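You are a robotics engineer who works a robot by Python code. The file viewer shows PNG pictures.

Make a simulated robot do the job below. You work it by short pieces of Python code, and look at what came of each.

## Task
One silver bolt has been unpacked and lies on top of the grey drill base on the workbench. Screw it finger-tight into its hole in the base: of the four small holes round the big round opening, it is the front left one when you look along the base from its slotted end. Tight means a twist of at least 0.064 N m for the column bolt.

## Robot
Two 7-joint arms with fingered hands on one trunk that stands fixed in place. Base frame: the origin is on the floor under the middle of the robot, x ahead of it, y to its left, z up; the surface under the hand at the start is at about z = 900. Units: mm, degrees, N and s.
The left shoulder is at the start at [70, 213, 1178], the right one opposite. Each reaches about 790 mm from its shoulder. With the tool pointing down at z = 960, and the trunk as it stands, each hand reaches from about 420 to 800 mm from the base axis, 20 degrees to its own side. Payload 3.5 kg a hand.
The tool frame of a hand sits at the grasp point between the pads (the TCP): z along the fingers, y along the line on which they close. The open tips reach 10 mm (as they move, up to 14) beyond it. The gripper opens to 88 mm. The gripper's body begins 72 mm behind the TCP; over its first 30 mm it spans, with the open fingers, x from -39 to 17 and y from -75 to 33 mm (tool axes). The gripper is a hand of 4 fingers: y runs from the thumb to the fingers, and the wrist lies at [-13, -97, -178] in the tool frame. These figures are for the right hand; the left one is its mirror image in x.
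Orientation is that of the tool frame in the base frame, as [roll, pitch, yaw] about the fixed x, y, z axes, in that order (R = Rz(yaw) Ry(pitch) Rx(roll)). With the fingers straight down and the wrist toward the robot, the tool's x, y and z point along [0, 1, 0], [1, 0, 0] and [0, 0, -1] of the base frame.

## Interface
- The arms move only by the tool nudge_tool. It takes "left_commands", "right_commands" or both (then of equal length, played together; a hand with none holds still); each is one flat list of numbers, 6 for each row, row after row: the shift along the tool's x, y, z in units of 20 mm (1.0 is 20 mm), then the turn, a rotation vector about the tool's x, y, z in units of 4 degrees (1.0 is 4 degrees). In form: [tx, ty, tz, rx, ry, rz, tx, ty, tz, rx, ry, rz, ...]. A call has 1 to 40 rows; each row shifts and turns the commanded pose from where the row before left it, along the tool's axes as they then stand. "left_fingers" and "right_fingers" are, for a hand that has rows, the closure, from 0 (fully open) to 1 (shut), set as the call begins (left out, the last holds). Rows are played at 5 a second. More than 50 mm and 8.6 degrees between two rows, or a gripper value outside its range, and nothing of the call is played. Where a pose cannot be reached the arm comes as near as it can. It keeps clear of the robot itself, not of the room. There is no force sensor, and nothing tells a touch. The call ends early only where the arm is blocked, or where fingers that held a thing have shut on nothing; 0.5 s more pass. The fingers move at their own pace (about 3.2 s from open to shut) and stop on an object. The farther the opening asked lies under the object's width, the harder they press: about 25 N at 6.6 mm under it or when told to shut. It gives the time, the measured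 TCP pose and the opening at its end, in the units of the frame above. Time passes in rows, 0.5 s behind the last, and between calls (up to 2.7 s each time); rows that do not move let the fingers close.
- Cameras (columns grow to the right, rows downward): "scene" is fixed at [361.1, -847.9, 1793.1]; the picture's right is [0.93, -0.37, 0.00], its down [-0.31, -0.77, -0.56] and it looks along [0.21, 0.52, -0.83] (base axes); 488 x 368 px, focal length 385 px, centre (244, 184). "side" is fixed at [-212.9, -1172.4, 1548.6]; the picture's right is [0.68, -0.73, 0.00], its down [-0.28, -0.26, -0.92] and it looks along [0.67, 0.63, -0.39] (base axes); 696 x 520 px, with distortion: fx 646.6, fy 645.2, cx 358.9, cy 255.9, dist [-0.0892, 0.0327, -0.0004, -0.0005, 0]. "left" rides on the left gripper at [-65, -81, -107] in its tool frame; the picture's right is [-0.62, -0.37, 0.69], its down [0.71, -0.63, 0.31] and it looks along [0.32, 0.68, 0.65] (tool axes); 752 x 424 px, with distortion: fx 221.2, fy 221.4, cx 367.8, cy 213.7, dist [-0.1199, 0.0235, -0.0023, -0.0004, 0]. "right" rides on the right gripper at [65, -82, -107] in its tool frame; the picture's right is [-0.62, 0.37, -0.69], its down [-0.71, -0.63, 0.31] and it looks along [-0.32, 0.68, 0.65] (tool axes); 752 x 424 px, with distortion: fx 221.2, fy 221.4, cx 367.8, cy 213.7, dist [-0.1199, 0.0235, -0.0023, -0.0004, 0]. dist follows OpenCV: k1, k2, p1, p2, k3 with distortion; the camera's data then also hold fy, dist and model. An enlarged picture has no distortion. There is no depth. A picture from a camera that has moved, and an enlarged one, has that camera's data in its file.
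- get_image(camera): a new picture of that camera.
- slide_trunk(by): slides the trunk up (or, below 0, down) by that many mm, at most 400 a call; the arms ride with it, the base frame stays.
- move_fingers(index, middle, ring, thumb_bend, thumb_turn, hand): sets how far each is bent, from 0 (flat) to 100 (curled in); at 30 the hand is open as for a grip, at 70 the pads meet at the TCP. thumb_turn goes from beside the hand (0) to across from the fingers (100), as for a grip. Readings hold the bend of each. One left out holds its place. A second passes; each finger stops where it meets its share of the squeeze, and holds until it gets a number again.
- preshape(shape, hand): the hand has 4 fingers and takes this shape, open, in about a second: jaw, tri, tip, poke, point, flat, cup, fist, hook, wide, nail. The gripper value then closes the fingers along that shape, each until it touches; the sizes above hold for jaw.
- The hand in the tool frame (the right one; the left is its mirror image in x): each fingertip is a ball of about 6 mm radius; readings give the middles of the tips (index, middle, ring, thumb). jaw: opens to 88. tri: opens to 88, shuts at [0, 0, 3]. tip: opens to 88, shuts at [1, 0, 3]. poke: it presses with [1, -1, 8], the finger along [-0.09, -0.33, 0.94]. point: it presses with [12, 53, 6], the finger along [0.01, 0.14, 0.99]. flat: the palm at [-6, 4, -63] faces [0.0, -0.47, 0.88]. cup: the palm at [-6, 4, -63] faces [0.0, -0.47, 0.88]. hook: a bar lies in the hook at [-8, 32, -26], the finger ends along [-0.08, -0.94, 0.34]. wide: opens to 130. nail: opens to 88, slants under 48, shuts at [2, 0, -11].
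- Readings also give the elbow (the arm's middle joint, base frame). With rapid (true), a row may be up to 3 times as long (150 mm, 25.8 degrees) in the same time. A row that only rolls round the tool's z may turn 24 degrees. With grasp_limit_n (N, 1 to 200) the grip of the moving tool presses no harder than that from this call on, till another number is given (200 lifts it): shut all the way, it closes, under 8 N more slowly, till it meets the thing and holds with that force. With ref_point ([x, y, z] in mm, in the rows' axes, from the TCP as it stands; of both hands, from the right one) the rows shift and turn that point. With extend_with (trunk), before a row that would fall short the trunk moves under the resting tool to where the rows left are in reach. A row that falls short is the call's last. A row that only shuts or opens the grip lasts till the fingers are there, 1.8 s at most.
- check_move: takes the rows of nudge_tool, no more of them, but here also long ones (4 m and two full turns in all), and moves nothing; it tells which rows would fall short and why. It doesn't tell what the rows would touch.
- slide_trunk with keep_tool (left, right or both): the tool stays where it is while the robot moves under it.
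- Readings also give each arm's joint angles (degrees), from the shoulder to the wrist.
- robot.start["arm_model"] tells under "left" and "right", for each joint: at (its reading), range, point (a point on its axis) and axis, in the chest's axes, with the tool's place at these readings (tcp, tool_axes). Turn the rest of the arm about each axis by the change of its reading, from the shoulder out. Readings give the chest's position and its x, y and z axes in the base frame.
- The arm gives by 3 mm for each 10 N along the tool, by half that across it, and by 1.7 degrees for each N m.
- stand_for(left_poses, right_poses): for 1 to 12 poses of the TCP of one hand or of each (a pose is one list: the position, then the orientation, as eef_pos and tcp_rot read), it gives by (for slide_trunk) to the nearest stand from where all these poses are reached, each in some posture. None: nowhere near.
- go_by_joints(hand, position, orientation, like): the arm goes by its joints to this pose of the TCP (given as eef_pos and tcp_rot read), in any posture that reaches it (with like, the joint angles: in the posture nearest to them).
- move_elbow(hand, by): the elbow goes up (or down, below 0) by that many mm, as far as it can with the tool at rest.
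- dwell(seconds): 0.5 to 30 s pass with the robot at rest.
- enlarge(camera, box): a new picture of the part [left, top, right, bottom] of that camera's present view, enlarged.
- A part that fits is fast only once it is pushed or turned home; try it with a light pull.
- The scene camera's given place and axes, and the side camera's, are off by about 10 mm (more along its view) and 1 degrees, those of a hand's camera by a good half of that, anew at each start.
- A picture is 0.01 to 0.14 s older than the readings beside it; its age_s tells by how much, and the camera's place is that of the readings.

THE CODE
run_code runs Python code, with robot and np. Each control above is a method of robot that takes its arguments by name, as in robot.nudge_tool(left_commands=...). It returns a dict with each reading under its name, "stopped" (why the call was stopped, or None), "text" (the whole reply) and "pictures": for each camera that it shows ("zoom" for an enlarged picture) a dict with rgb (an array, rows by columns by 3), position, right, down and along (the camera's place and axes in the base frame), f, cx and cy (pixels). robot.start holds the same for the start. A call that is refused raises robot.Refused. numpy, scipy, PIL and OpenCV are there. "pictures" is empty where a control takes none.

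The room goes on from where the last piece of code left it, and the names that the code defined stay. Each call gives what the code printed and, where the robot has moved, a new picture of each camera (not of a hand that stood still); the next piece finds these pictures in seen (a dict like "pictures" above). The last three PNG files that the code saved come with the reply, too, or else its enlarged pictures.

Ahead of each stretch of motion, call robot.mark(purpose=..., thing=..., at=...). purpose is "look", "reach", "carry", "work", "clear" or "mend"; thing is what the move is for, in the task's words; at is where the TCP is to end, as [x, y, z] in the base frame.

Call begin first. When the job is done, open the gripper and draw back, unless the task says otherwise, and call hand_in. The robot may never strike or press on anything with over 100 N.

Request:
begin()

```text
The code runs in /workdir/runs/start0.
time: 0.0
left_eef_pos: [520.3, -4.6, 1186.5]
left_tcp_rot: [-179.8, -0.1, 90.0]
left_gripper_width: 87.4
left_shape: jaw
left_bend: [30.0, 30.0, 30.0, 30.0, 97.0]
left_fingertips: [[-4.2, 49.1, 2.2], [9.0, 50.1, 2.8], [22.8, 49.8, -0.1], [-0.2, -49.7, 1.9]]
left_joint angles: [146.3, 2.0, 62.5, 85.7, 64.6, -21.2, -6.3]
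left_elbow: [246.1, 199.0, 1418.7]
right_eef_pos: [332.5, -453.9, 1274.6]
right_tcp_rot: [-179.9, 0.0, 90.0]
right_gripper_width: 87.7
right_shape: jaw
right_bend: [30.0, 30.0, 30.0, 30.0, 97.0]
right_fingertips: [[5.0, 48.8, 2.2], [-8.8, 49.8, 2.4], [-23.6, 49.3, -0.1], [0.8, -49.7, 0.7]]
right_joint angles: [169.8, -0.7, -81.2, 96.5, -76.0, -41.5, -7.7]
right_elbow: [126.9, -237.1, 1466.7]
trunk travel left (down, up): [-741.0, 99.0]
chest position: [3.3, -1.8, 1177.6]
chest axes: [[1.0, 0.0002, -0.0022], [-0.0002, 1.0, 0.0013], [0.0022, -0.0013, 1.0]]
at 0 s; pictures: scene, right, left, side
```

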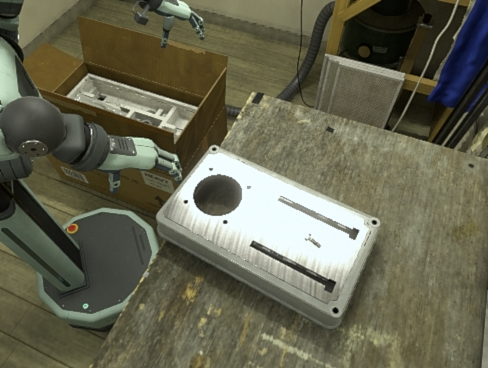

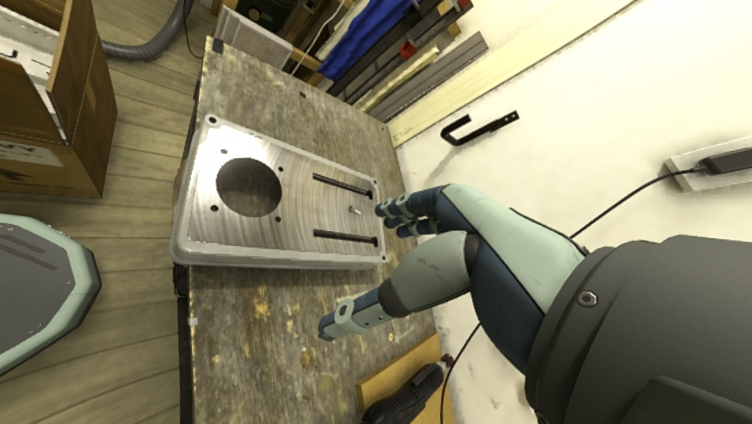

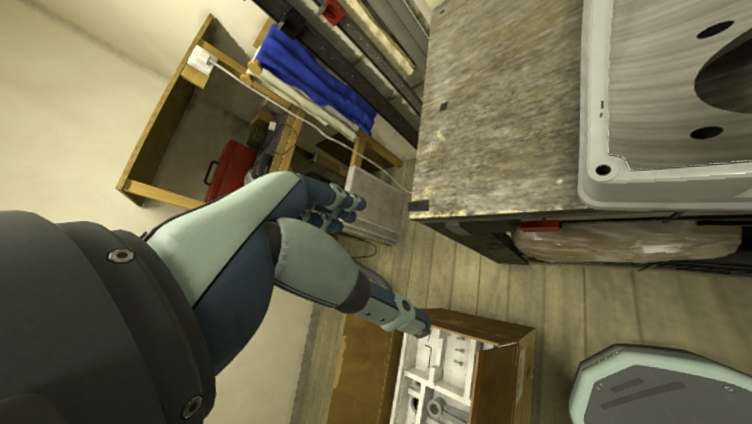

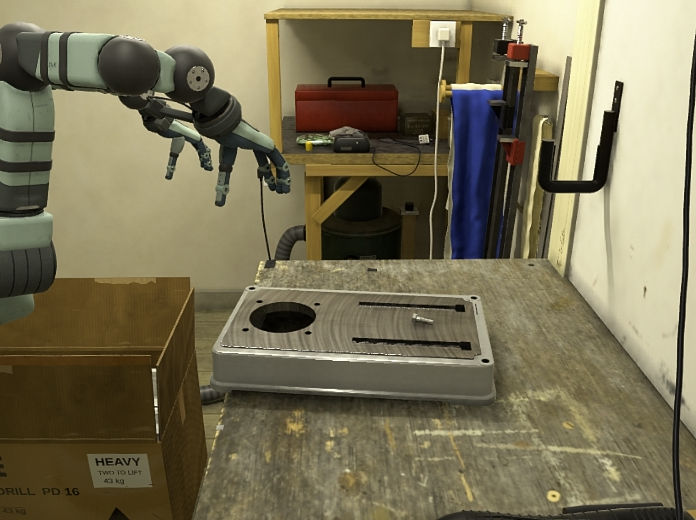

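```python
import numpy as np, json
from PIL import Image
print(robot.start.keys())
for k,v in robot.start['pictures'].items():
    print(k,{a:(b if a!='rgb' else b.shape) for a,b in v.items()})
print(robot.start['arm_model'])
Z={}
def zoom(cam,box,name):
    r=robot.enlarge(camera=cam,box=box)
    p=r['pictures']['zoom']; Z[name]=p
    Image.fromarray(p['rgb']).save(name+'.png')
    print(name,{a:(b if a!='rgb' else b.shape) for a,b in p.items()})
    return p
zoom('scene',[283,218,343,263],'sc_bolt')
zoom('side',[382,290,462,350],'si_bolt')
zoom('right',[325,185,385,235],'r_bolt')
```

```text
dict_keys(['stopped', 'text', 'time', 'left_eef_pos', 'left_tcp_rot', 'left_gripper_width', 'left_shape', 'left_bend', 'left_fingertips', 'left_joint angles', 'left_elbow', 'right_eef_pos', 'right_tcp_rot', 'right_gripper_width', 'right_shape', 'right_bend', 'right_fingertips', 'right_joint angles', 'right_elbow', 'trunk travel left (down, up)', 'chest position', 'chest axes', 'pictures', 'arm_model'])
scene {'position': array([ 361.1, -847.9, 1793.1]), 'right': array([ 0.9281, -0.3724,  0.    ]), 'down': array([-0.3097, -0.772 , -0.555 ]), 'along': array([ 0.2067,  0.5151, -0.8318]), 'f': 385.1, 'cx': 244.0, 'cy': 184.0, 'age_s': 0.031, 'rgb': (368, 488, 3)}
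right {'position': array([ 250.9, -389. , 1379.4]), 'right': array([ 0.3713, -0.6204,  0.6907]), 'down': array([-0.6294, -0.7151, -0.3041]), 'along': array([ 0.6826, -0.3218, -0.656 ]), 'f': 221.2, 'cx': 367.8, 'cy': 213.7, 'fy': 221.4, 'dist': array([-0.1199,  0.0235, -0.0023, -0.0004,  0.    ]), 'model': 'radial', 'age_s': 0.013, 'rgb': (424, 752, 3)}
left {'position': array([ 437.9,  -69.7, 1293.7]), 'right': array([-0.3698, -0.6188, -0.693 ]), 'down': array([-0.6299,  0.7154, -0.3027]), 'along': array([ 0.683 ,  0.3246, -0.6543]), 'f': 221.2, 'cx': 367.8, 'cy': 213.7, 'fy': 221.4, 'dist': array([-0.1199,  0.0235, -0.0023, -0.0004,  0.    ]), 'model': 'radial', 'age_s': 0.031, 'rgb': (424, 752, 3)}
side {'position': array([ -212.9, -1172.4,  1548.6]), 'right': array([ 0.6813, -0.732 ,  0.    ]), 'down': array([-0.2835, -0.2638, -0.922 ]), 'along': array([ 0.6749,  0.6281, -0.3872]), 'f': 646.6, 'cx': 358.9, 'cy': 255.9, 'fy': 645.2, 'dist': array([-0.0892,  0.0327, -0.0004, -0.0005,  0.    ]), 'model': 'radial', 'age_s': 0.029, 'rgb': (520, 696, 3)}
{'left': {'at': [146.32, 2.03, 62.47, 85.67, 64.6, -21.15, -6.27], 'range': [[-66.0, 170.0], [-23.0, 147.0], [-147.0, 147.0], [2.0, 144.0], [-84.0, 84.0], [-115.0, 115.0], [-172.0, 172.0]], 'point': [[67.4, 146.9, 0.1], [67.4, 214.4, 0.0], [116.3, 217.6, 73.8], [242.0, 199.5, 239.2], [355.2, 7.2, 227.2], [416.6, 10.0, 189.2], [449.9, 9.9, 145.4]], 'axis': [[0.0, -1.0, 0.0013], [-0.8334, 0.0007, 0.5526], [-0.5523, -0.0364, -0.8329], [0.73, 0.4613, -0.5042], [0.5203, 0.1032, 0.8477], [0.0872, -0.9939, 0.0675], [-0.6045, 0.0011, 0.7966]], 'slides': [False, False, False, False, False, False, False], 'tcp': [514.1, -2.9, 11.7], 'tool_axes': [[-0.0002, 1.0, -0.0015], [1.0, 0.0002, 0.0034], [0.0034, -0.0015, -1.0]]}, 'right': {'at':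 [169.78, -0.67, -81.18, 96.48, -76.03, -41.46, -7.7], 'range': [[-66.0, 170.0], [-23.0, 147.0], [-147.0, 147.0], [2.0, 144.0], [-84.0, 84.0], [-115.0, 115.0], [-172.0, 172.0]], 'point': [[67.4, -143.9, 0.5], [67.4, -211.4, 0.6], [82.9, -210.3, 87.7], [123.5, -236.2, 290.7], [158.3, -456.9, 291.1], [228.9, -463.3, 276.7], [262.1, -463.4, 232.8]], 'axis': [[0.0, -1.0, 0.0013], [0.9845, -0.0002, -0.1753], [0.1752, 0.0129, 0.9844], [0.9726, 0.1531, -0.1751], [-0.1914, 0.0987, -0.9765], [-0.1065, -0.9911, -0.0793], [0.6045, -0.0012, -0.7966]], 'slides': [False, False, False, False, False, False, False], 'tcp': [326.3, -451.0, 99.1], 'tool_axes': [[-0.0002, 1.0, -0.0017], [1.0, 0.0002, 0.0034], [0.0034, -0.0017, -1.0]]}}
sc_bolt {'position': array([ 361.1, -847.9, 1793.1]), 'right': array([ 0.9281, -0.3724,  0.    ]), 'down': array([-0.3097, -0.772 , -0.555 ]), 'along': array([ 0.2067,  0.5151, -0.8318]), 'f': 3132.1, 'cx': -317.2, 'cy': -275.5, 'age_s': 0.031, 'rgb': (368, 488, 3)}
si_bolt {'position': array([ -212.9, -1172.4,  1548.6]), 'right': array([ 0.6813, -0.732 ,  0.    ]), 'down': array([-0.2835, -0.2638, -0.922 ]), 'along': array([ 0.6749,  0.6281, -0.3872]), 'f': 5526.7, 'cx': -193.5, 'cy': -292.4, 'age_s': 0.029, 'rgb': (517, 696, 3)}
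r_bolt {'position': array([ 250.9, -389. , 1379.4]), 'right': array([ 0.3713, -0.6204,  0.6907]), 'down': array([-0.6294, -0.7151, -0.3041]), 'along': array([ 0.6826, -0.3218, -0.656 ]), 'f': 1853.6, 'cx': 483.7, 'cy': 240.9, 'age_s': 0.013, 'rgb': (421, 752, 3)}
at 0 s; pictures: sc_bolt.png, si_bolt.png, r_bolt.png
```

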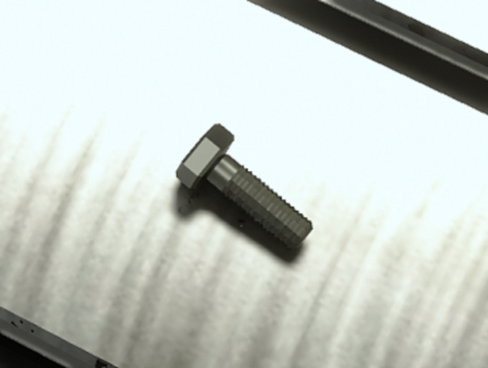

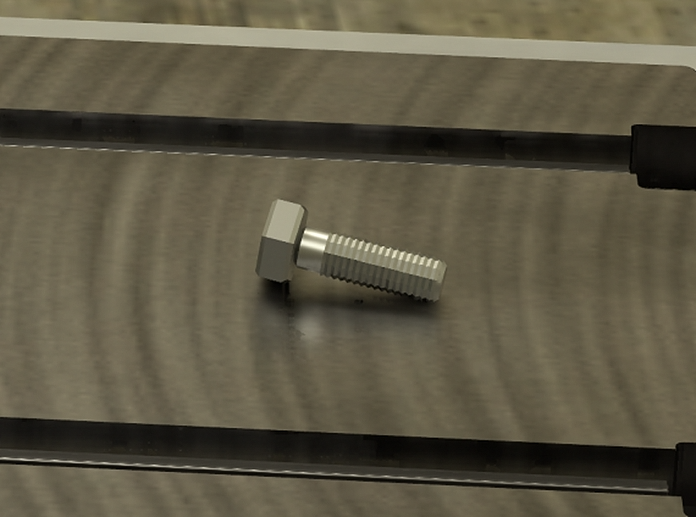

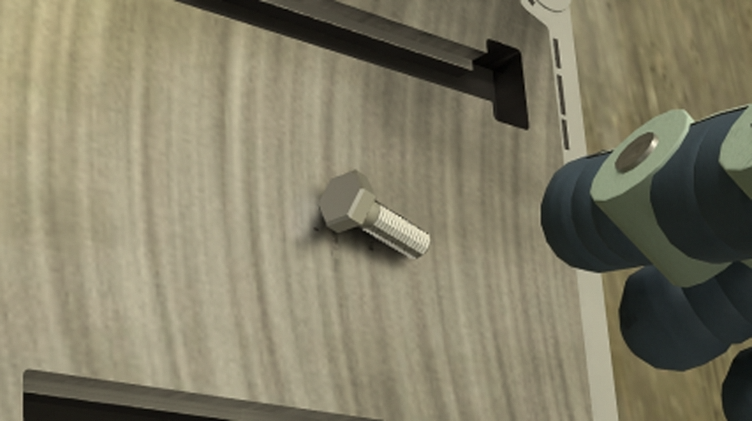

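```python
zoom('scene',[165,150,275,233],'sc_h')
zoom('side',[225,275,345,365],'si_h')
zoom('right',[190,135,310,235],'r_h')
```

```text
sc_h {'position': array([ 361.1, -847.9, 1793.1]), 'right': array([ 0.9281, -0.3724,  0.    ]), 'down': array([-0.3097, -0.772 , -0.555 ]), 'along': array([ 0.2067,  0.5151, -0.8318]), 'f': 1707.4, 'cx': 350.4, 'cy': 150.7, 'age_s': 0.031, 'rgb': (368, 488, 3)}
si_h {'position': array([ -212.9, -1172.4,  1548.6]), 'right': array([ 0.6813, -0.732 ,  0.    ]), 'down': array([-0.2835, -0.2638, -0.922 ]), 'along': array([ 0.6749,  0.6281, -0.3872]), 'f': 3677.5, 'cx': 770.5, 'cy': -108.8, 'age_s': 0.029, 'rgb': (517, 696, 3)}
r_h {'position': array([ 250.9, -389. , 1379.4]), 'right': array([ 0.3713, -0.6204,  0.6907]), 'down': array([-0.6294, -0.7151, -0.3041]), 'along': array([ 0.6826, -0.3218, -0.656 ]), 'f': 851.9, 'cx': 863.7, 'cy': 330.2, 'age_s': 0.013, 'rgb': (421, 752, 3)}
at 0 s; pictures: sc_h.png, si_h.png, r_h.png
```

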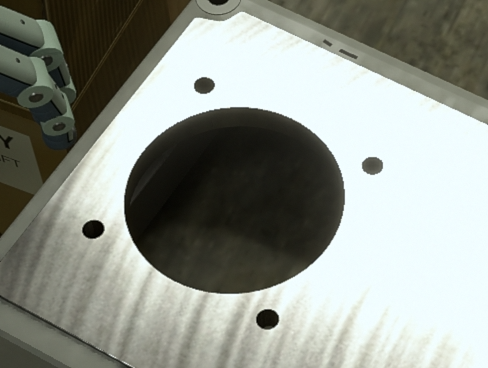

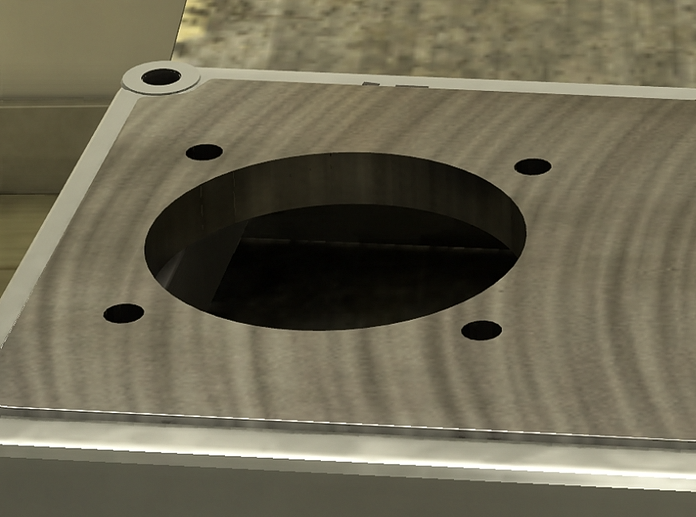

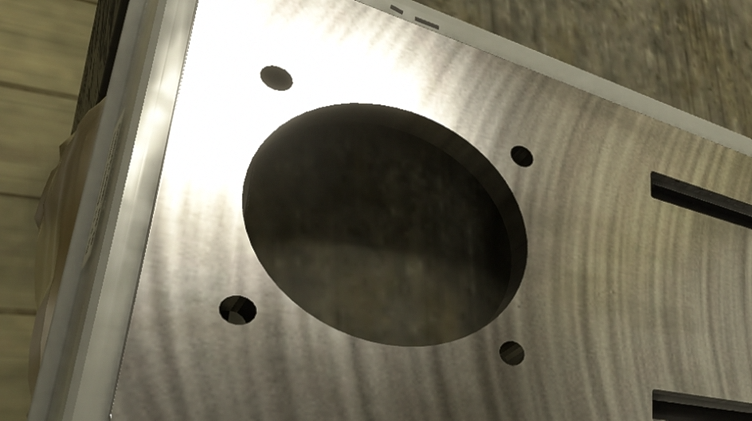

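```python
zoom('scene',[140,135,400,335],'sc_all')
zoom('side',[200,250,510,420],'si_all')
zoom('left',[572,0,752,200],'l_h')
```

```text
sc_all {'position': array([ 361.1, -847.9, 1793.1]), 'right': array([ 0.9281, -0.3724,  0.    ]), 'down': array([-0.3097, -0.772 , -0.555 ]), 'along': array([ 0.2067,  0.5151, -0.8318]), 'f': 708.6, 'cx': 196.2, 'cy': 90.2, 'age_s': 0.031, 'rgb': (368, 488, 3)}
si_all {'position': array([ -212.9, -1172.4,  1548.6]), 'right': array([ 0.6813, -0.732 ,  0.    ]), 'down': array([-0.2835, -0.2638, -0.922 ]), 'along': array([ 0.6749,  0.6281, -0.3872]), 'f': 1435.7, 'cx': 356.5, 'cy': 80.4, 'age_s': 0.029, 'rgb': (517, 696, 3)}
l_h {'position': array([ 437.9,  -69.7, 1293.7]), 'right': array([-0.3698, -0.6188, -0.693 ]), 'down': array([-0.6299,  0.7154, -0.3027]), 'along': array([ 0.683 ,  0.3246, -0.6543]), 'f': 394.3, 'cx': -213.5, 'cy': 444.1, 'age_s': 0.031, 'rgb': (421, 752, 3)}
at 0 s; pictures: sc_all.png, si_all.png, l_h.png
```

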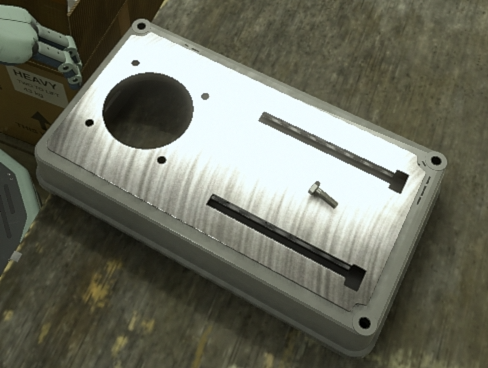

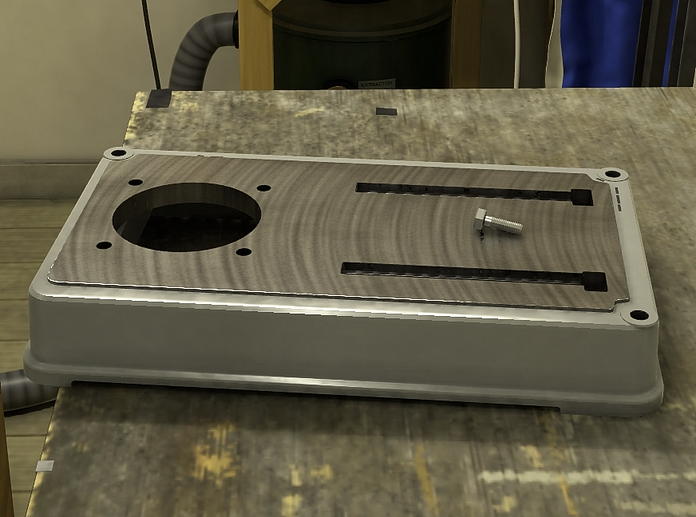

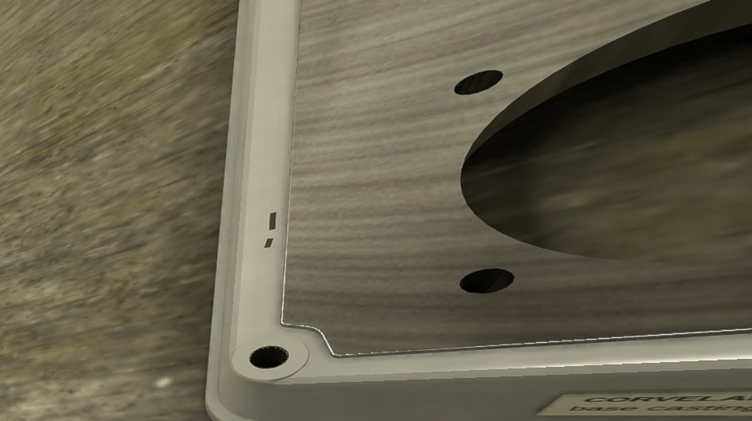

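```python
from scipy.optimize import least_squares
from scipy.spatial.transform import Rotation as Rot
import cv2
def ray(p,u,v):
    d=np.array(p['along'])+np.array(p['right'])*(u-p['cx'])/p['f']+np.array(p['down'])*(v-p['cy'])/p.get('fy',p['f'])
    return np.array(p['position'],float),d/np.linalg.norm(d)
def proj(p,X):
    d=np.atleast_2d(X)-p['position']; z=d@p['along']
    return np.stack([p['cx']+p['f']*(d@p['right'])/z,p['cy']+p.get('fy',p['f'])*(d@p['down'])/z],-1)
def tri(obs):
    A=np.zeros((3,3));b=np.zeros(3);rs=[]
    for n,u,v in obs:
        o,d=ray(Z[n] if isinstance(n,str) else n,u,v);M=np.eye(3)-np.outer(d,d);A+=M;b+=M@o;rs.append((o,M))
    X=np.linalg.solve(A,b)
    return X,[round(float(np.linalg.norm(M@(X-o))),1) for o,M in rs]
np.set_printoptions(precision=2,suppress=True,linewidth=160)
O={'A':[('sc_h',204,85),('si_h',204,152),('r_h',276,78),('l_h',487,281)],
'B':[('sc_h',372,165),('si_h',532,166.5),('r_h',521,156),('l_h',478,82)],
'C':[('sc_h',267,319),('si_h',481,330),('r_h',512,353)],
'D':[('sc_h',93,229),('si_h',124,313),('r_h',238,310)],
'K1':[('sc_all',141,26),('si_h',161,76.5),('l_h',268.5,357)],
'K2':[('sc_all',436,160),('si_all',612,174)],
'K3':[('sc_all',364.5,323),('si_all',639,315)],
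'head':[('sc_bolt',205,156),('si_bolt',282,241),('r_bolt',347,202)],
'tip':[('sc_bolt',303,236),('si_bolt',440,282),('r_bolt',421,246)]}
for k,o in O.items(): print(k,*tri(o))
zoom('right',[160,100,420,290],'r_all')
zoom('right',[300,160,400,275],'r_end')
```

```text
A [ 491.53 -262.58  973.8 ] [10.4, 9.4, 3.0, 2.2]
B [ 562.05 -352.3   973.89] [10.6, 9.4, 3.3, 2.2]
C [ 473.56 -421.65  972.04] [9.2, 9.3, 4.5]
D [ 402.97 -331.73  971.87] [8.9, 9.4, 4.5]
K1 [ 522.6  -199.32  972.1 ] [9.8, 9.2, 3.1]
K2 [ 818.51 -545.35  957.86] [8.9, 8.9]
K3 [ 623.34 -698.77  962.05] [8.6, 8.6]
head [ 637.01 -534.66  979.63] [9.8, 9.4, 5.3]
tip [ 652.7  -565.63  975.23] [9.9, 9.4, 5.3]
r_all {'position': array([ 250.9, -389. , 1379.4]), 'right': array([ 0.37, -0.62,  0.69]), 'down': array([-0.63, -0.72, -0.3 ]), 'along': array([ 0.68, -0.32, -0.66]), 'f': 431.4, 'cx': 553.9, 'cy': 250.8, 'age_s': 0.013, 'rgb': (421, 752, 3)}
r_end {'position': array([ 250.9, -389. , 1379.4]), 'right': array([ 0.37, -0.62,  0.69]), 'down': array([-0.63, -0.72, -0.3 ]), 'along': array([ 0.68, -0.32, -0.66]), 'f': 794.1, 'cx': 441.5, 'cy': 195.5, 'age_s': 0.013, 'rgb': (421, 752, 3)}
at 0 s; pictures: r_all.png, r_end.png
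```

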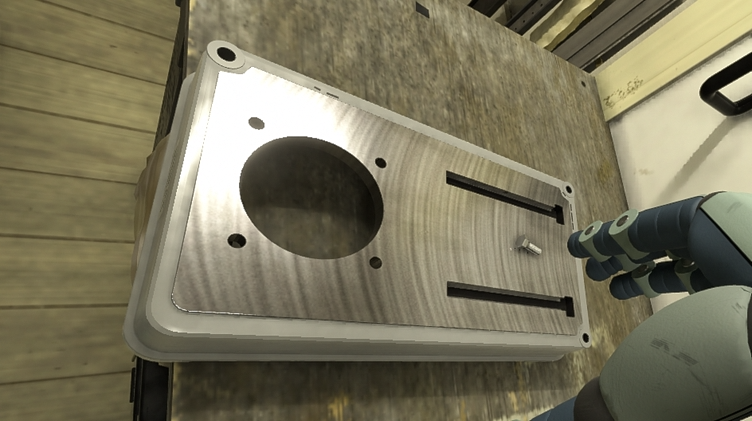

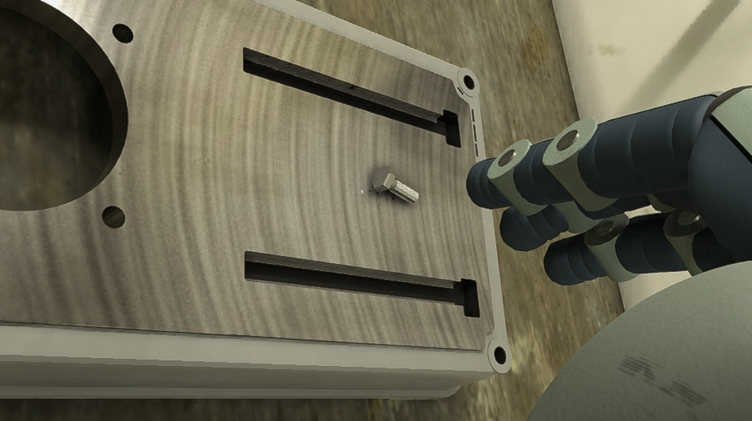

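```python
S0=robot.start
CAM={k:v for k,v in S0['pictures'].items()}
def projd(p,X):
    d=np.array(X,float)-p['position']; z=d@p['along']; x=d@p['right']/z; y=d@p['down']/z
    if 'dist' in p:
        k1,k2,p1,p2,k3=p['dist']; r2=x*x+y*y; s=1+k1*r2+k2*r2*r2+k3*r2**3
        x,y=x*s+2*p1*x*y+p2*(r2+2*x*x), y*s+p1*(r2+2*y*y)+2*p2*x*y
    return np.array([p['cx']+p['f']*x,p['cy']+p.get('fy',p['f'])*y])
def RM(rpy): return Rot.from_euler('xyz',rpy,degrees=True).as_matrix()
def pose(r,h='right'): return np.array(r[h+'_eef_pos'],float),RM(r[h+'_tcp_rot'])
def zat(cam,X,name,mag=6,save=True):
    p=CAM[cam]; H,W=p['rgb'].shape[:2]; u,v=projd(p,X); w=W/mag/2;h=H/mag/2
    u=min(max(u,w),W-w); v=min(max(v,h),H-h)
    r=robot.enlarge(camera=cam,box=[int(round(u-w)),int(round(v-h)),int(round(u+w)),int(round(v+h))])
    q=r['pictures']['zoom']; q['cam']=cam; q['rd']={k:v for k,v in r.items() if k!='pictures'}; Z[name]=q
    if save: Image.fromarray(q['rgb']).save(name+'.png')
    return q
P,R=pose(S0); tipsR=P+np.array(S0['right_fingertips'])@R.T
P2,R2=pose(S0,'left'); tipsL=P2+np.array(S0['left_fingertips'])@R2.T
def show(names,out,pts=None,scale=1,rad=None,cols=None):
    ims=[]
    for n in names:
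        q=Z[n]; im=cv2.resize(q['rgb'],None,fx=scale,fy=scale,interpolation=cv2.INTER_CUBIC)
        if pts is not None:
            for X in pts:
                u,v=proj(q,X)[0]*scale
                if abs(u)<5000 and abs(v)<5000:
                    cv2.drawMarker(im,(int(u),int(v)),(255,0,0),cv2.MARKER_CROSS,8,1)
                    if rad: cv2.circle(im,(int(u),int(v)),int(scale*rad*q['f']/((X-q['position'])@q['along'])),(255,0,0),1)
        ims.append(im)
    cols=cols or len(ims); rows=[]
    H=max(i.shape[0] for i in ims); W=max(i.shape[1] for i in ims)
    ims=[np.pad(i,((0,H-i.shape[0]),(0,W-i.shape[1]),(0,0))) for i in ims]
    while len(ims)%cols: ims.append(np.zeros_like(ims[0]))
    Image.fromarray(np.vstack([np.hstack(ims[i:i+cols]) for i in range(0,len(ims),cols)])).save(out+'.png')
q=zat('scene',P+[0,0,15],'sc_R0',4,False); print(q['rd'])
zat('side',P+[0,0,15],'si_R0',6,False)
zat('scene',P2+[0,0,15],'sc_L0',6,False);zat('side',P2+[0,0,15],'si_L0',8,False)
zat('right',tipsR[1],'r_f0',6,False);zat('right',tipsR[3],'r_t0',6,False)
allt=list(tipsR)+list(tipsL)
show(['sc_R0','sc_L0'],'a',allt,1.5,6);show(['si_R0','si_L0'],'b',allt,1,6);show(['r_f0','r_t0'],'c',tipsR,1,6)
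```

```text
{'stopped': None, 'text': '4.00 times; it has an f, cx and cy of its own', '4.00 times; it has an f, cx and cy of its own': ''}
at 0 s; pictures: a.png, b.png, c.png
```

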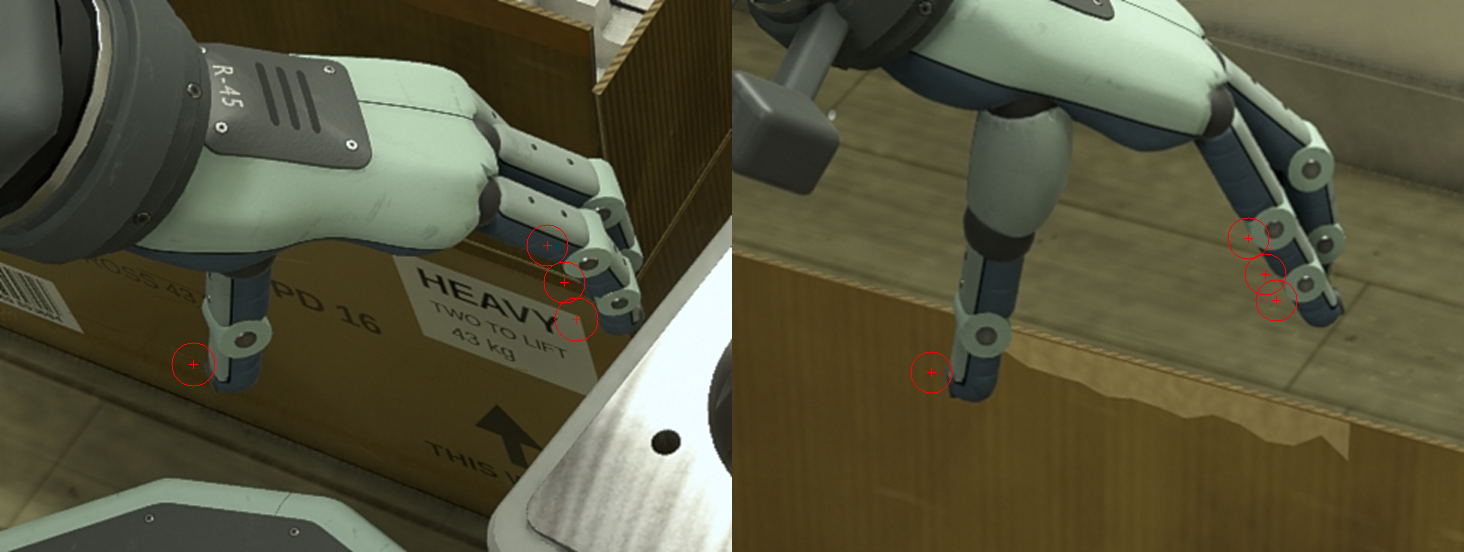

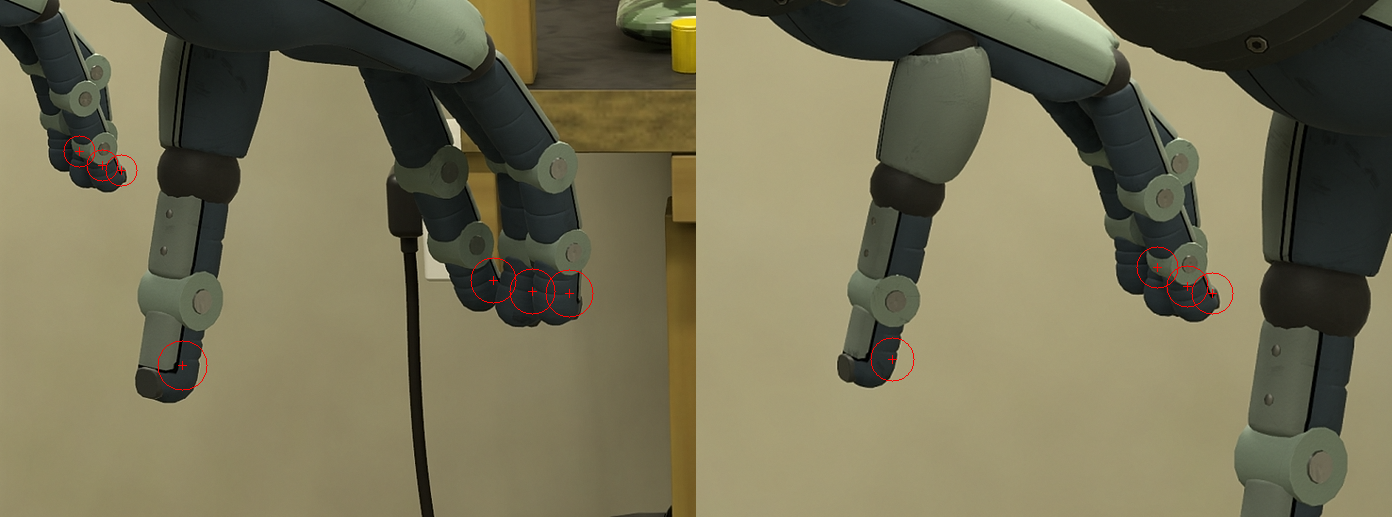

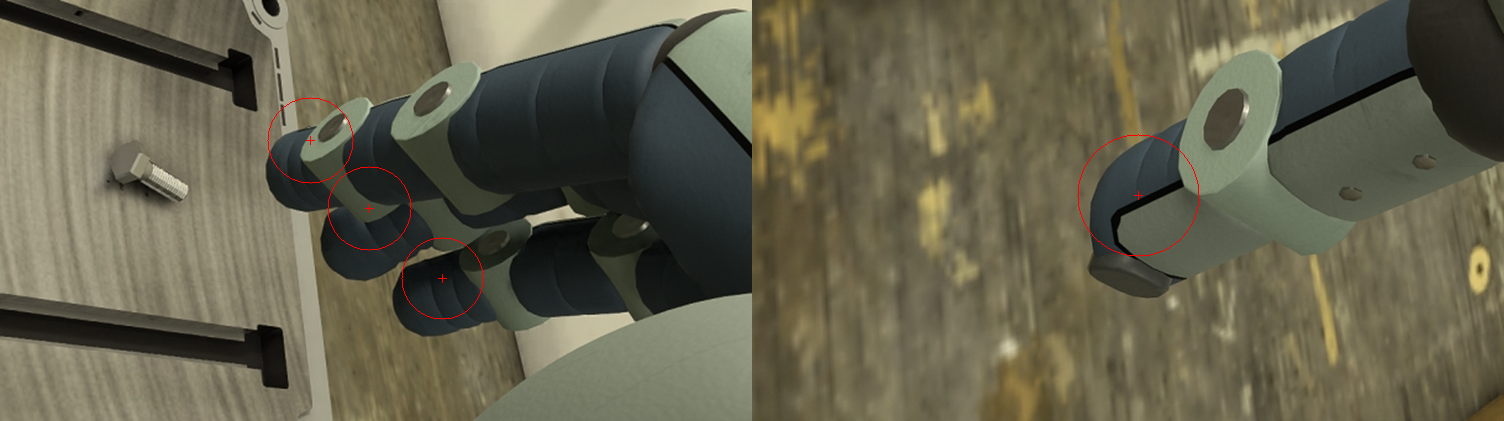

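```python
for n,q in Z.items():
    q['cam']={'sc':'scene','si':'side','r':'right','l':'left'}[n.split('_')[0]]; q['stop']=0
STOPS={0:S0}
OB=[]  # (pic,u,v,landmark,sigma_px)
for k,o in O.items():
    if k in('head','tip'): continue
    for n,u,v in o: OB.append((n,u,v,k,1.0))
OB+=[('r_all',226,53.5,'K1',1),('r_end',468.5,82,'K2',1),('r_end',499.5,355,'K3',1)]
TB=[('sc_R0',237/1.5,370/1.5,'right',3),('sc_R0',620/1.5,315/1.5,'right',2),('sc_L0',242/1.5,380/1.5,'left',3),('sc_L0',588/1.5,307/1.5,'left',0),
('si_R0',169,376,'right',3),('si_R0',478,287,'right',0),('si_R0',520,303,'right',1),('si_R0',558,300,'right',2),
('si_L0',176,364,'left',3),('si_L0',440,273,'left',2),('si_L0',469,294,'left',1),('si_L0',499,301,'left',0),
('r_f0',309,169,'right',0),('r_f0',362,239,'right',1),('r_f0',434,294,'right',2),('r_t0',401,228,'right',3)]
CAL={c:np.zeros(6) for c in CAM}; SN={}; LM={k:tri(o)[0] for k,o in O.items() if k not in('head','tip')}
def tpose(stop,h='right',sn=None):
    sn=SN if sn is None else sn
    P,R=pose(STOPS[stop],h); e=sn.get((stop,h),np.zeros(6))
    return P+e[:3],Rot.from_rotvec(np.radians(e[3:])).as_matrix()@R
def cor(q,cal=None,sn=None):
    if isinstance(q,str): q=Z[q]
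    cal=CAL if cal is None else cal; sn=SN if sn is None else sn
    Rc=np.stack([q['right'],q['down'],q['along']],1); c=cal[q['cam']]
    pos=q['position']+Rc@c[:3]; Rc=Rc@Rot.from_rotvec(np.radians(c[3:])).as_matrix()
    if q['cam'] in('left','right') and (q['stop'],q['cam']) in sn:
        e=sn[(q['stop'],q['cam'])]; P=np.array(STOPS[q['stop']][q['cam']+'_eef_pos']); D=Rot.from_rotvec(np.radians(e[3:])).as_matrix()
        pos=P+e[:3]+D@(pos-P); Rc=D@Rc
    o=dict(q); o.update(position=pos,right=Rc[:,0],down=Rc[:,1],along=Rc[:,2]); return o
def bundle(verbose=True):
    global CAL,SN,LM,COV,ZT
    cams=list(CAL); lms=sorted({o[3] for o in OB}); 
    sts=sorted({(Z[o[0]]['stop'],Z[o[0]]['cam']) for o in OB if Z[o[0]]['cam'] in('left','right')}|{(Z[t[0]]['stop'],t[3]) for t in TB})
    tps=sorted({(Z[t[0]]['stop'],t[3],t[4]) for t in TB})
    def un(x):
        i=0;cal={c:x[6*j:6*j+6] for j,c in enumerate(cams)};i=6*len(cams)
        sn={s:x[i+6*j:i+6*j+6] for j,s in enumerate(sts)};i+=6*len(sts)
        lm={l:x[i+3*j:i+3*j+3] for j,l in enumerate(lms)};i+=3*len(lms)
        tp={l:x[i+3*j:i+3*j+3] for j,l in enumerate(tps)}
        return cal,sn,lm,tp
    def res(x,det=False):
        cal,sn,lm,tp=un(x); r=[]; C={}; D=[]
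        def g(n):
            if n not in C: C[n]=cor(n,cal,sn)
            return C[n]
        for n,u,v,l,s in OB:
            e=proj(g(n),lm[l])[0]-[u,v]; r+=list(e/s); D.append((n,l,e))
        for n,u,v,h,i in TB:
            st=Z[n]['stop'];P,R=tpose(st,h,sn);X=P+R@(np.array(STOPS[st][h+'_fingertips'][i])+tp[(st,h,i)])
            q=g(n); k=q['f']/((X-q['position'])@q['along']); e=(proj(q,X)[0]-[u,v])/k; r+=list(e/(0.3 if q['cam']==h else 0.6)); D.append((n,h+str(i),e))
        for c in cams:
            s=1 if c in('scene','side') else .55
            r+=list(cal[c]/(s*np.array([7,7,12,.7,.7,.7])))
        for s in sts: r+=list(sn[s]/[.4,.4,.4,.1,.1,.1])
        for t in tps: r+=list(tp[t]/.4)
        top=[l for l in lms if l in 'ABCD' or l[0]=='S']; zt=np.mean([lm[l][2] for l in top])
        r+=[(lm[l][2]-zt)/.1 for l in top]
        ks=[l for l in lms if l[0]=='K']; zk=np.mean([lm[l][2] for l in ks]); r+=[(lm[l][2]-zk)/.2 for l in ks]
        return D if det else np.array(r)
    x0=np.concatenate([CAL[c] for c in cams]+[SN.get(s,np.zeros(6)) for s in sts]+[LM[l] for l in lms]+[np.zeros(3) for t in tps])
    s=least_squares(res,x0); CAL,SN,lm,tp=un(s.x); LM.update(lm); ZT=LM['C'][2]
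    sd=un(np.sqrt(np.diag(np.linalg.inv(s.jac.T@s.jac))))
    print('chi2',2*s.cost,'dof',len(s.fun)-len(s.x))
    for c in cams: print(c,CAL[c],sd[0][c])
    for l in lms: print(l,LM[l],sd[2][l])
    if verbose:
        for d in res(s.x,True): print(*d)
        print(SN)
bundle()
```

```text
chi2 47.45536207191007 dof 66
scene [-9.82  2.46  1.74  0.21 -0.19  0.2 ] [2.3  1.93 2.63 0.14 0.16 0.15]
right [-1.06 -4.47 -5.08 -0.08  0.35 -0.03] [0.55 0.7  0.78 0.19 0.15 0.15]
left [-1.83  0.23 -1.43 -0.01  0.04  0.  ] [2.6  1.95 2.78 0.27 0.35 0.29]
side [-2.89 -0.04  1.99  0.21  0.39 -0.47] [1.69 1.7  4.09 0.09 0.09 0.11]
A [ 489.12 -262.21  978.8 ] [1.07 1.12 1.28]
B [ 559.31 -351.39  978.81] [1.31 1.02 1.28]
C [ 469.78 -421.79  978.84] [1.09 0.93 1.28]
D [ 399.74 -332.72  978.83] [0.87 0.96 1.28]
K1 [ 519.64 -200.23  976.29] [1.15 1.31 1.36]
K2 [ 798.75 -553.96  976.23] [2.64 1.45 1.39]
K3 [ 610.78 -701.44  976.22] [1.95 1.61 1.39]
sc_h A [-0.23  0.44]
si_h A [ 0.1  -0.62]
r_h A [-0.41 -0.2 ]
l_h A [ 0.02 -0.54]
sc_h B [-0.23  0.2 ]
si_h B [ 0.11 -0.26]
r_h B [ 0.18 -0.24]
l_h B [0.13 0.15]
sc_h C [ 0.39 -0.19]
si_h C [0.25 0.38]
r_h C [-0.67  0.06]
sc_h D [0.5  0.35]
si_h D [0.46 0.  ]
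r_h D [-0.83  0.03]
sc_all K1 [0.22 0.33]
si_h K1 [ 0.02 -0.01]
l_h K1 [-0.24  0.51]
sc_all K2 [-0.61  0.17]
si_all K2 [-0.03  0.23]
sc_all K3 [-0.11 -1.  ]
si_all K3 [-0.54  0.66]
r_all K1 [0.1  0.85]
r_end K2 [ 0.71 -0.44]
r_end K3 [1.43 0.09]
sc_R0 right3 [-0.5 -0.1]
sc_R0 right2 [0.09 0.18]
sc_L0 left3 [ 0.26 -0.15]
sc_L0 left0 [-0.08 -0.21]
si_R0 right3 [-0.16 -0.51]
si_R0 right0 [0.45 0.24]
si_R0 right1 [-0.27 -0.23]
si_R0 right2 [-0.36  0.3 ]
si_L0 left3 [-0.4   0.03]
si_L0 left2 [0.11 0.31]
si_L0 left1 [ 0.4  -0.09]
si_L0 left0 [-0.56  0.03]
r_f0 right0 [-0.11  0.14]
r_f0 right1 [ 0.16 -0.11]
r_f0 right2 [0.14 0.5 ]
r_t0 right3 [-0.09 -0.54]
{(0, 'left'): array([ 0.08, -0.15, -0.  , -0.  ,  0.  ,  0.  ]), (0, 'right'): array([-0.04,  0.13,  0.01, -0.02, -0.03,  0.09])}
at 0 s; pictures: none, as the robot has not moved
```

```python
def tric(obs): return tri([(cor(n),u,v) for n,u,v in obs])
for k in('head','tip'): print(k,*tric(O[k]))
def crop(n,box,scale,out=None,draw=None):
    q=Z[n]; l,t,r,b=box
    im=cv2.resize(q['rgb'][t:b,l:r],None,fx=scale,fy=scale,interpolation=cv2.INTER_CUBIC)
    if draw is not None:
        qc=cor(n)
        for poly in draw:
            uv=(proj(qc,poly)-[l,t])*scale
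            cv2.polylines(im,[np.round(uv*16).astype(np.int32)],False,(255,0,0),1,cv2.LINE_AA,4)
    if out: Image.fromarray(im).save(out+'.png')
    return im
crop('sc_bolt',[160,110,330,270],5,'a');crop('si_bolt',[240,185,460,325],5,'b');crop('r_bolt',[305,160,445,270],7,'c');
for n,w in(('si_h',41),('sc_h',22.5)):
    q=cor(n); print(w*((LM['C']-q['position'])@q['along'])/q['f'])
```

```text
head [ 631.35 -534.46  987.53] [0.3, 0.5, 0.5]
tip [ 646.88 -565.25  983.26] [0.2, 0.3, 0.3]
12.818245626511475
12.088888244992514
at 0 s; pictures: a.png, b.png, c.png
```

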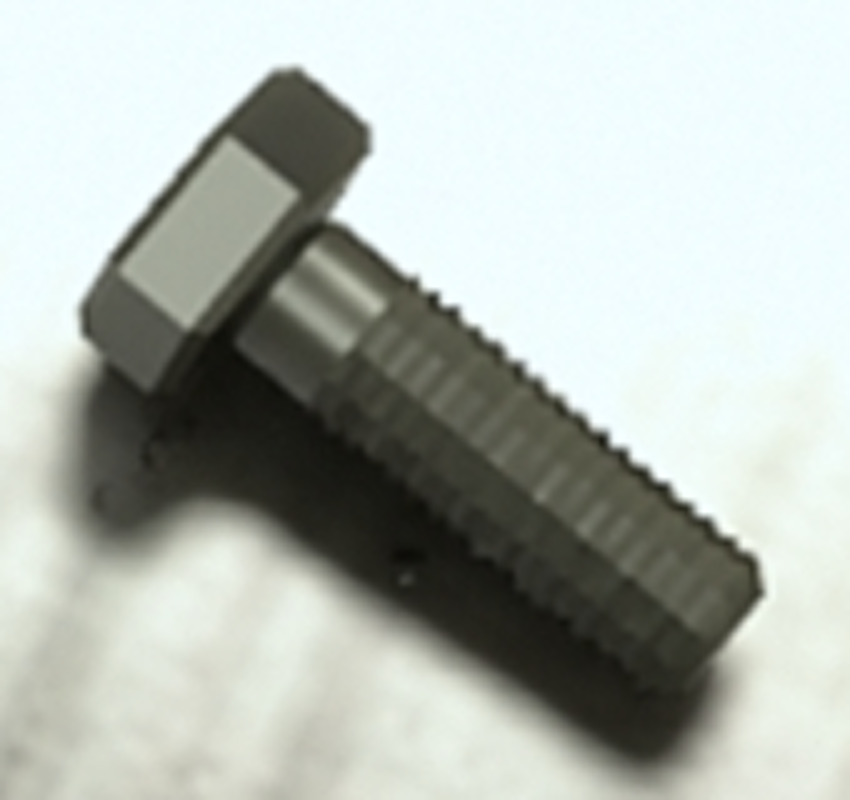

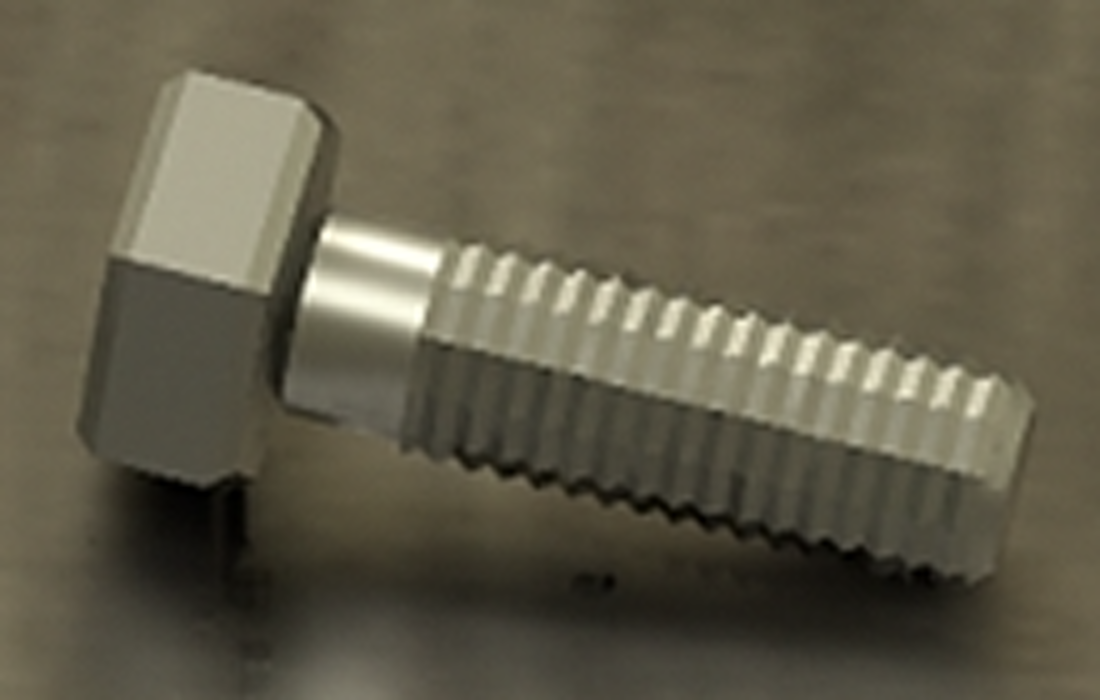

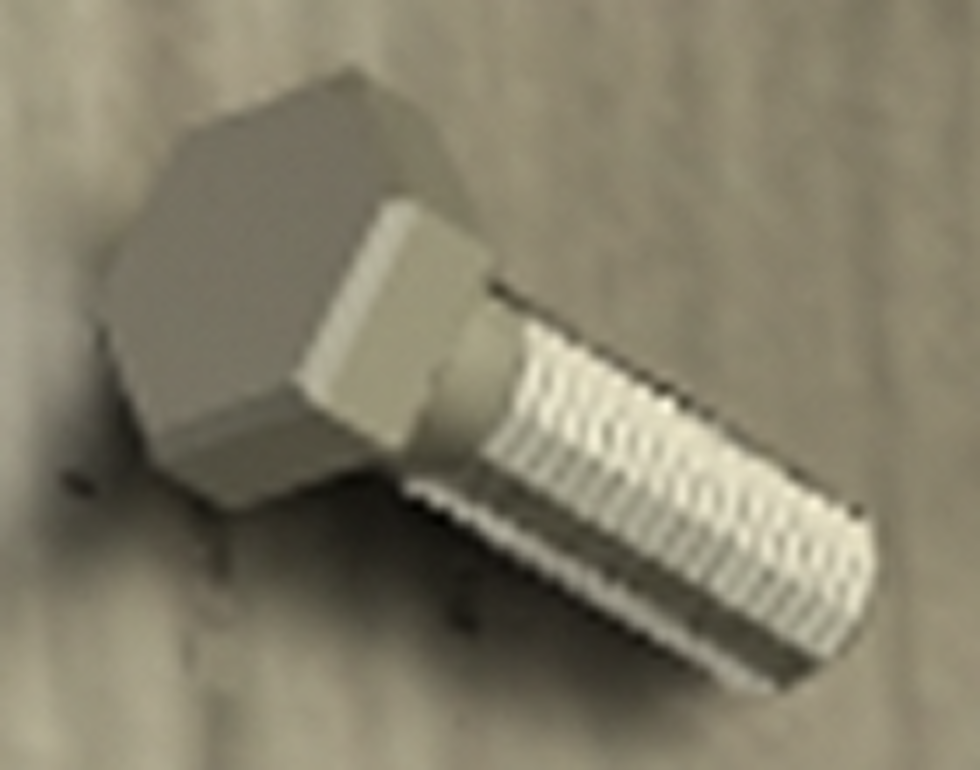

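```python
VB=[]
for n,s,o,L in [('sc_bolt',5,(160,110),{0:((230,135),(300,192)),1:((120,270),(190,330)),2:((85,335),(150,392)),5:((297,68),(368,127))}),
 ('si_bolt',5,(240,185),{0:((190,72),(305,97)),1:((130,256),(245,286)),2:((97,453),(212,484))}),
 ('r_bolt',7,(305,160),{0:((415,203),(492,255)),1:((313,398),(393,450)),2:((165,468),(235,512))})]:
    for i,(a,b) in L.items():
        VB.append((n,np.array(a)/s+o,i,-1));VB.append((n,np.array(b)/s+o,i,1))
TE=[('sc_bolt',np.array([728,635])/5+(160,110)),('si_bolt',np.array([1010,490])/5+(240,185))]
def bframe(az,el):
    a=np.array([np.cos(az)*np.cos(el),np.sin(az)*np.cos(el),np.sin(el)]); s=np.cross(a,[0,0,1]);s/=np.linalg.norm(s); return a,s,np.cross(s,a)
def f(x):
    a,s,u=bframe(x[3],x[4]); r=[]; off={'sc_bolt':x[9:11],'si_bolt':x[11:13],'r_bolt':x[13:15]}
    for n,uv,i,e in VB:
        t=x[5]+i*np.pi/3; r+=list(proj(cor(n),x[:3]+e*x[7]*a+x[6]*(np.cos(t)*u+np.sin(t)*s))[0]+off[n]-uv)
    for n,uv in TE: r+=list(proj(cor(n),x[:3]+x[8]*a)[0]+off[n]-uv)
    return np.r_[r,x[9:]/1.5]
s=least_squares(f,[631,-534,987,-1.1,-.12,0,9.5,2.7,35]+[0]*6); x=s.x
print(x[:3],np.degrees(x[3:6]),x[6:],np.abs(s.fun).max())
HB=x[:3].copy(); AB,SB,UB=bframe(x[3],x[4]); print(AB,SB,UB)
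# arm model
AM=S0['arm_model']['right']; CH=np.array(S0['chest position']); CA=np.array(S0['chest axes']).T
JA=np.array(AM['axis']);JA/=np.linalg.norm(JA,axis=1)[:,None];JP=np.array(AM['point']);J0=np.array(AM['at']);JR=np.array(AM['range'])
def fk(q,dz=0,full=False):
    Rr=np.eye(3);t=np.zeros(3);pts=[]
    for i in range(7):
        pts.append(Rr@JP[i]+t)
        Ri=Rot.from_rotvec(JA[i]*np.radians(q[i]-J0[i])).as_matrix(); t=t+Rr@(JP[i]-Ri@JP[i]); Rr=Rr@Ri
    P=CH+[0,0,dz]+CA@(Rr@np.array(AM['tcp'])+t); R=CA@Rr@np.array(AM['tool_axes']).T
    if full: return P,R,np.array(pts)@CA.T+CH+[0,0,dz]
    return P,R
print(fk(J0,0,True))
```

```text
[ 631.39 -534.35  987.48] [-63.24  -6.88  -0.82] [ 9.68  2.51 35.29  0.58  1.12  0.07 -1.26 -1.58  0.31] 1.2749152786835225
[ 0.45 -0.89 -0.12] [-0.89 -0.45  0.  ] [ 0.05 -0.11  0.99]
(array([ 329.91, -452.86, 1275.4 ]), array([[-0.,  1.,  0.],
       [ 1.,  0., -0.],
       [-0.,  0., -1.]]), array([[  70.73, -145.69, 1177.76],
       [  70.74, -213.19, 1177.78],
       [  86.44, -212.2 , 1264.84],
       [ 127.49, -238.35, 1467.72],
       [ 162.33, -459.05, 1467.76],
       [ 232.9 , -465.41, 1453.19],
       [ 266.  , -465.45, 1409.22]]))
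at 0 s; pictures: none, as the robot has not moved
```

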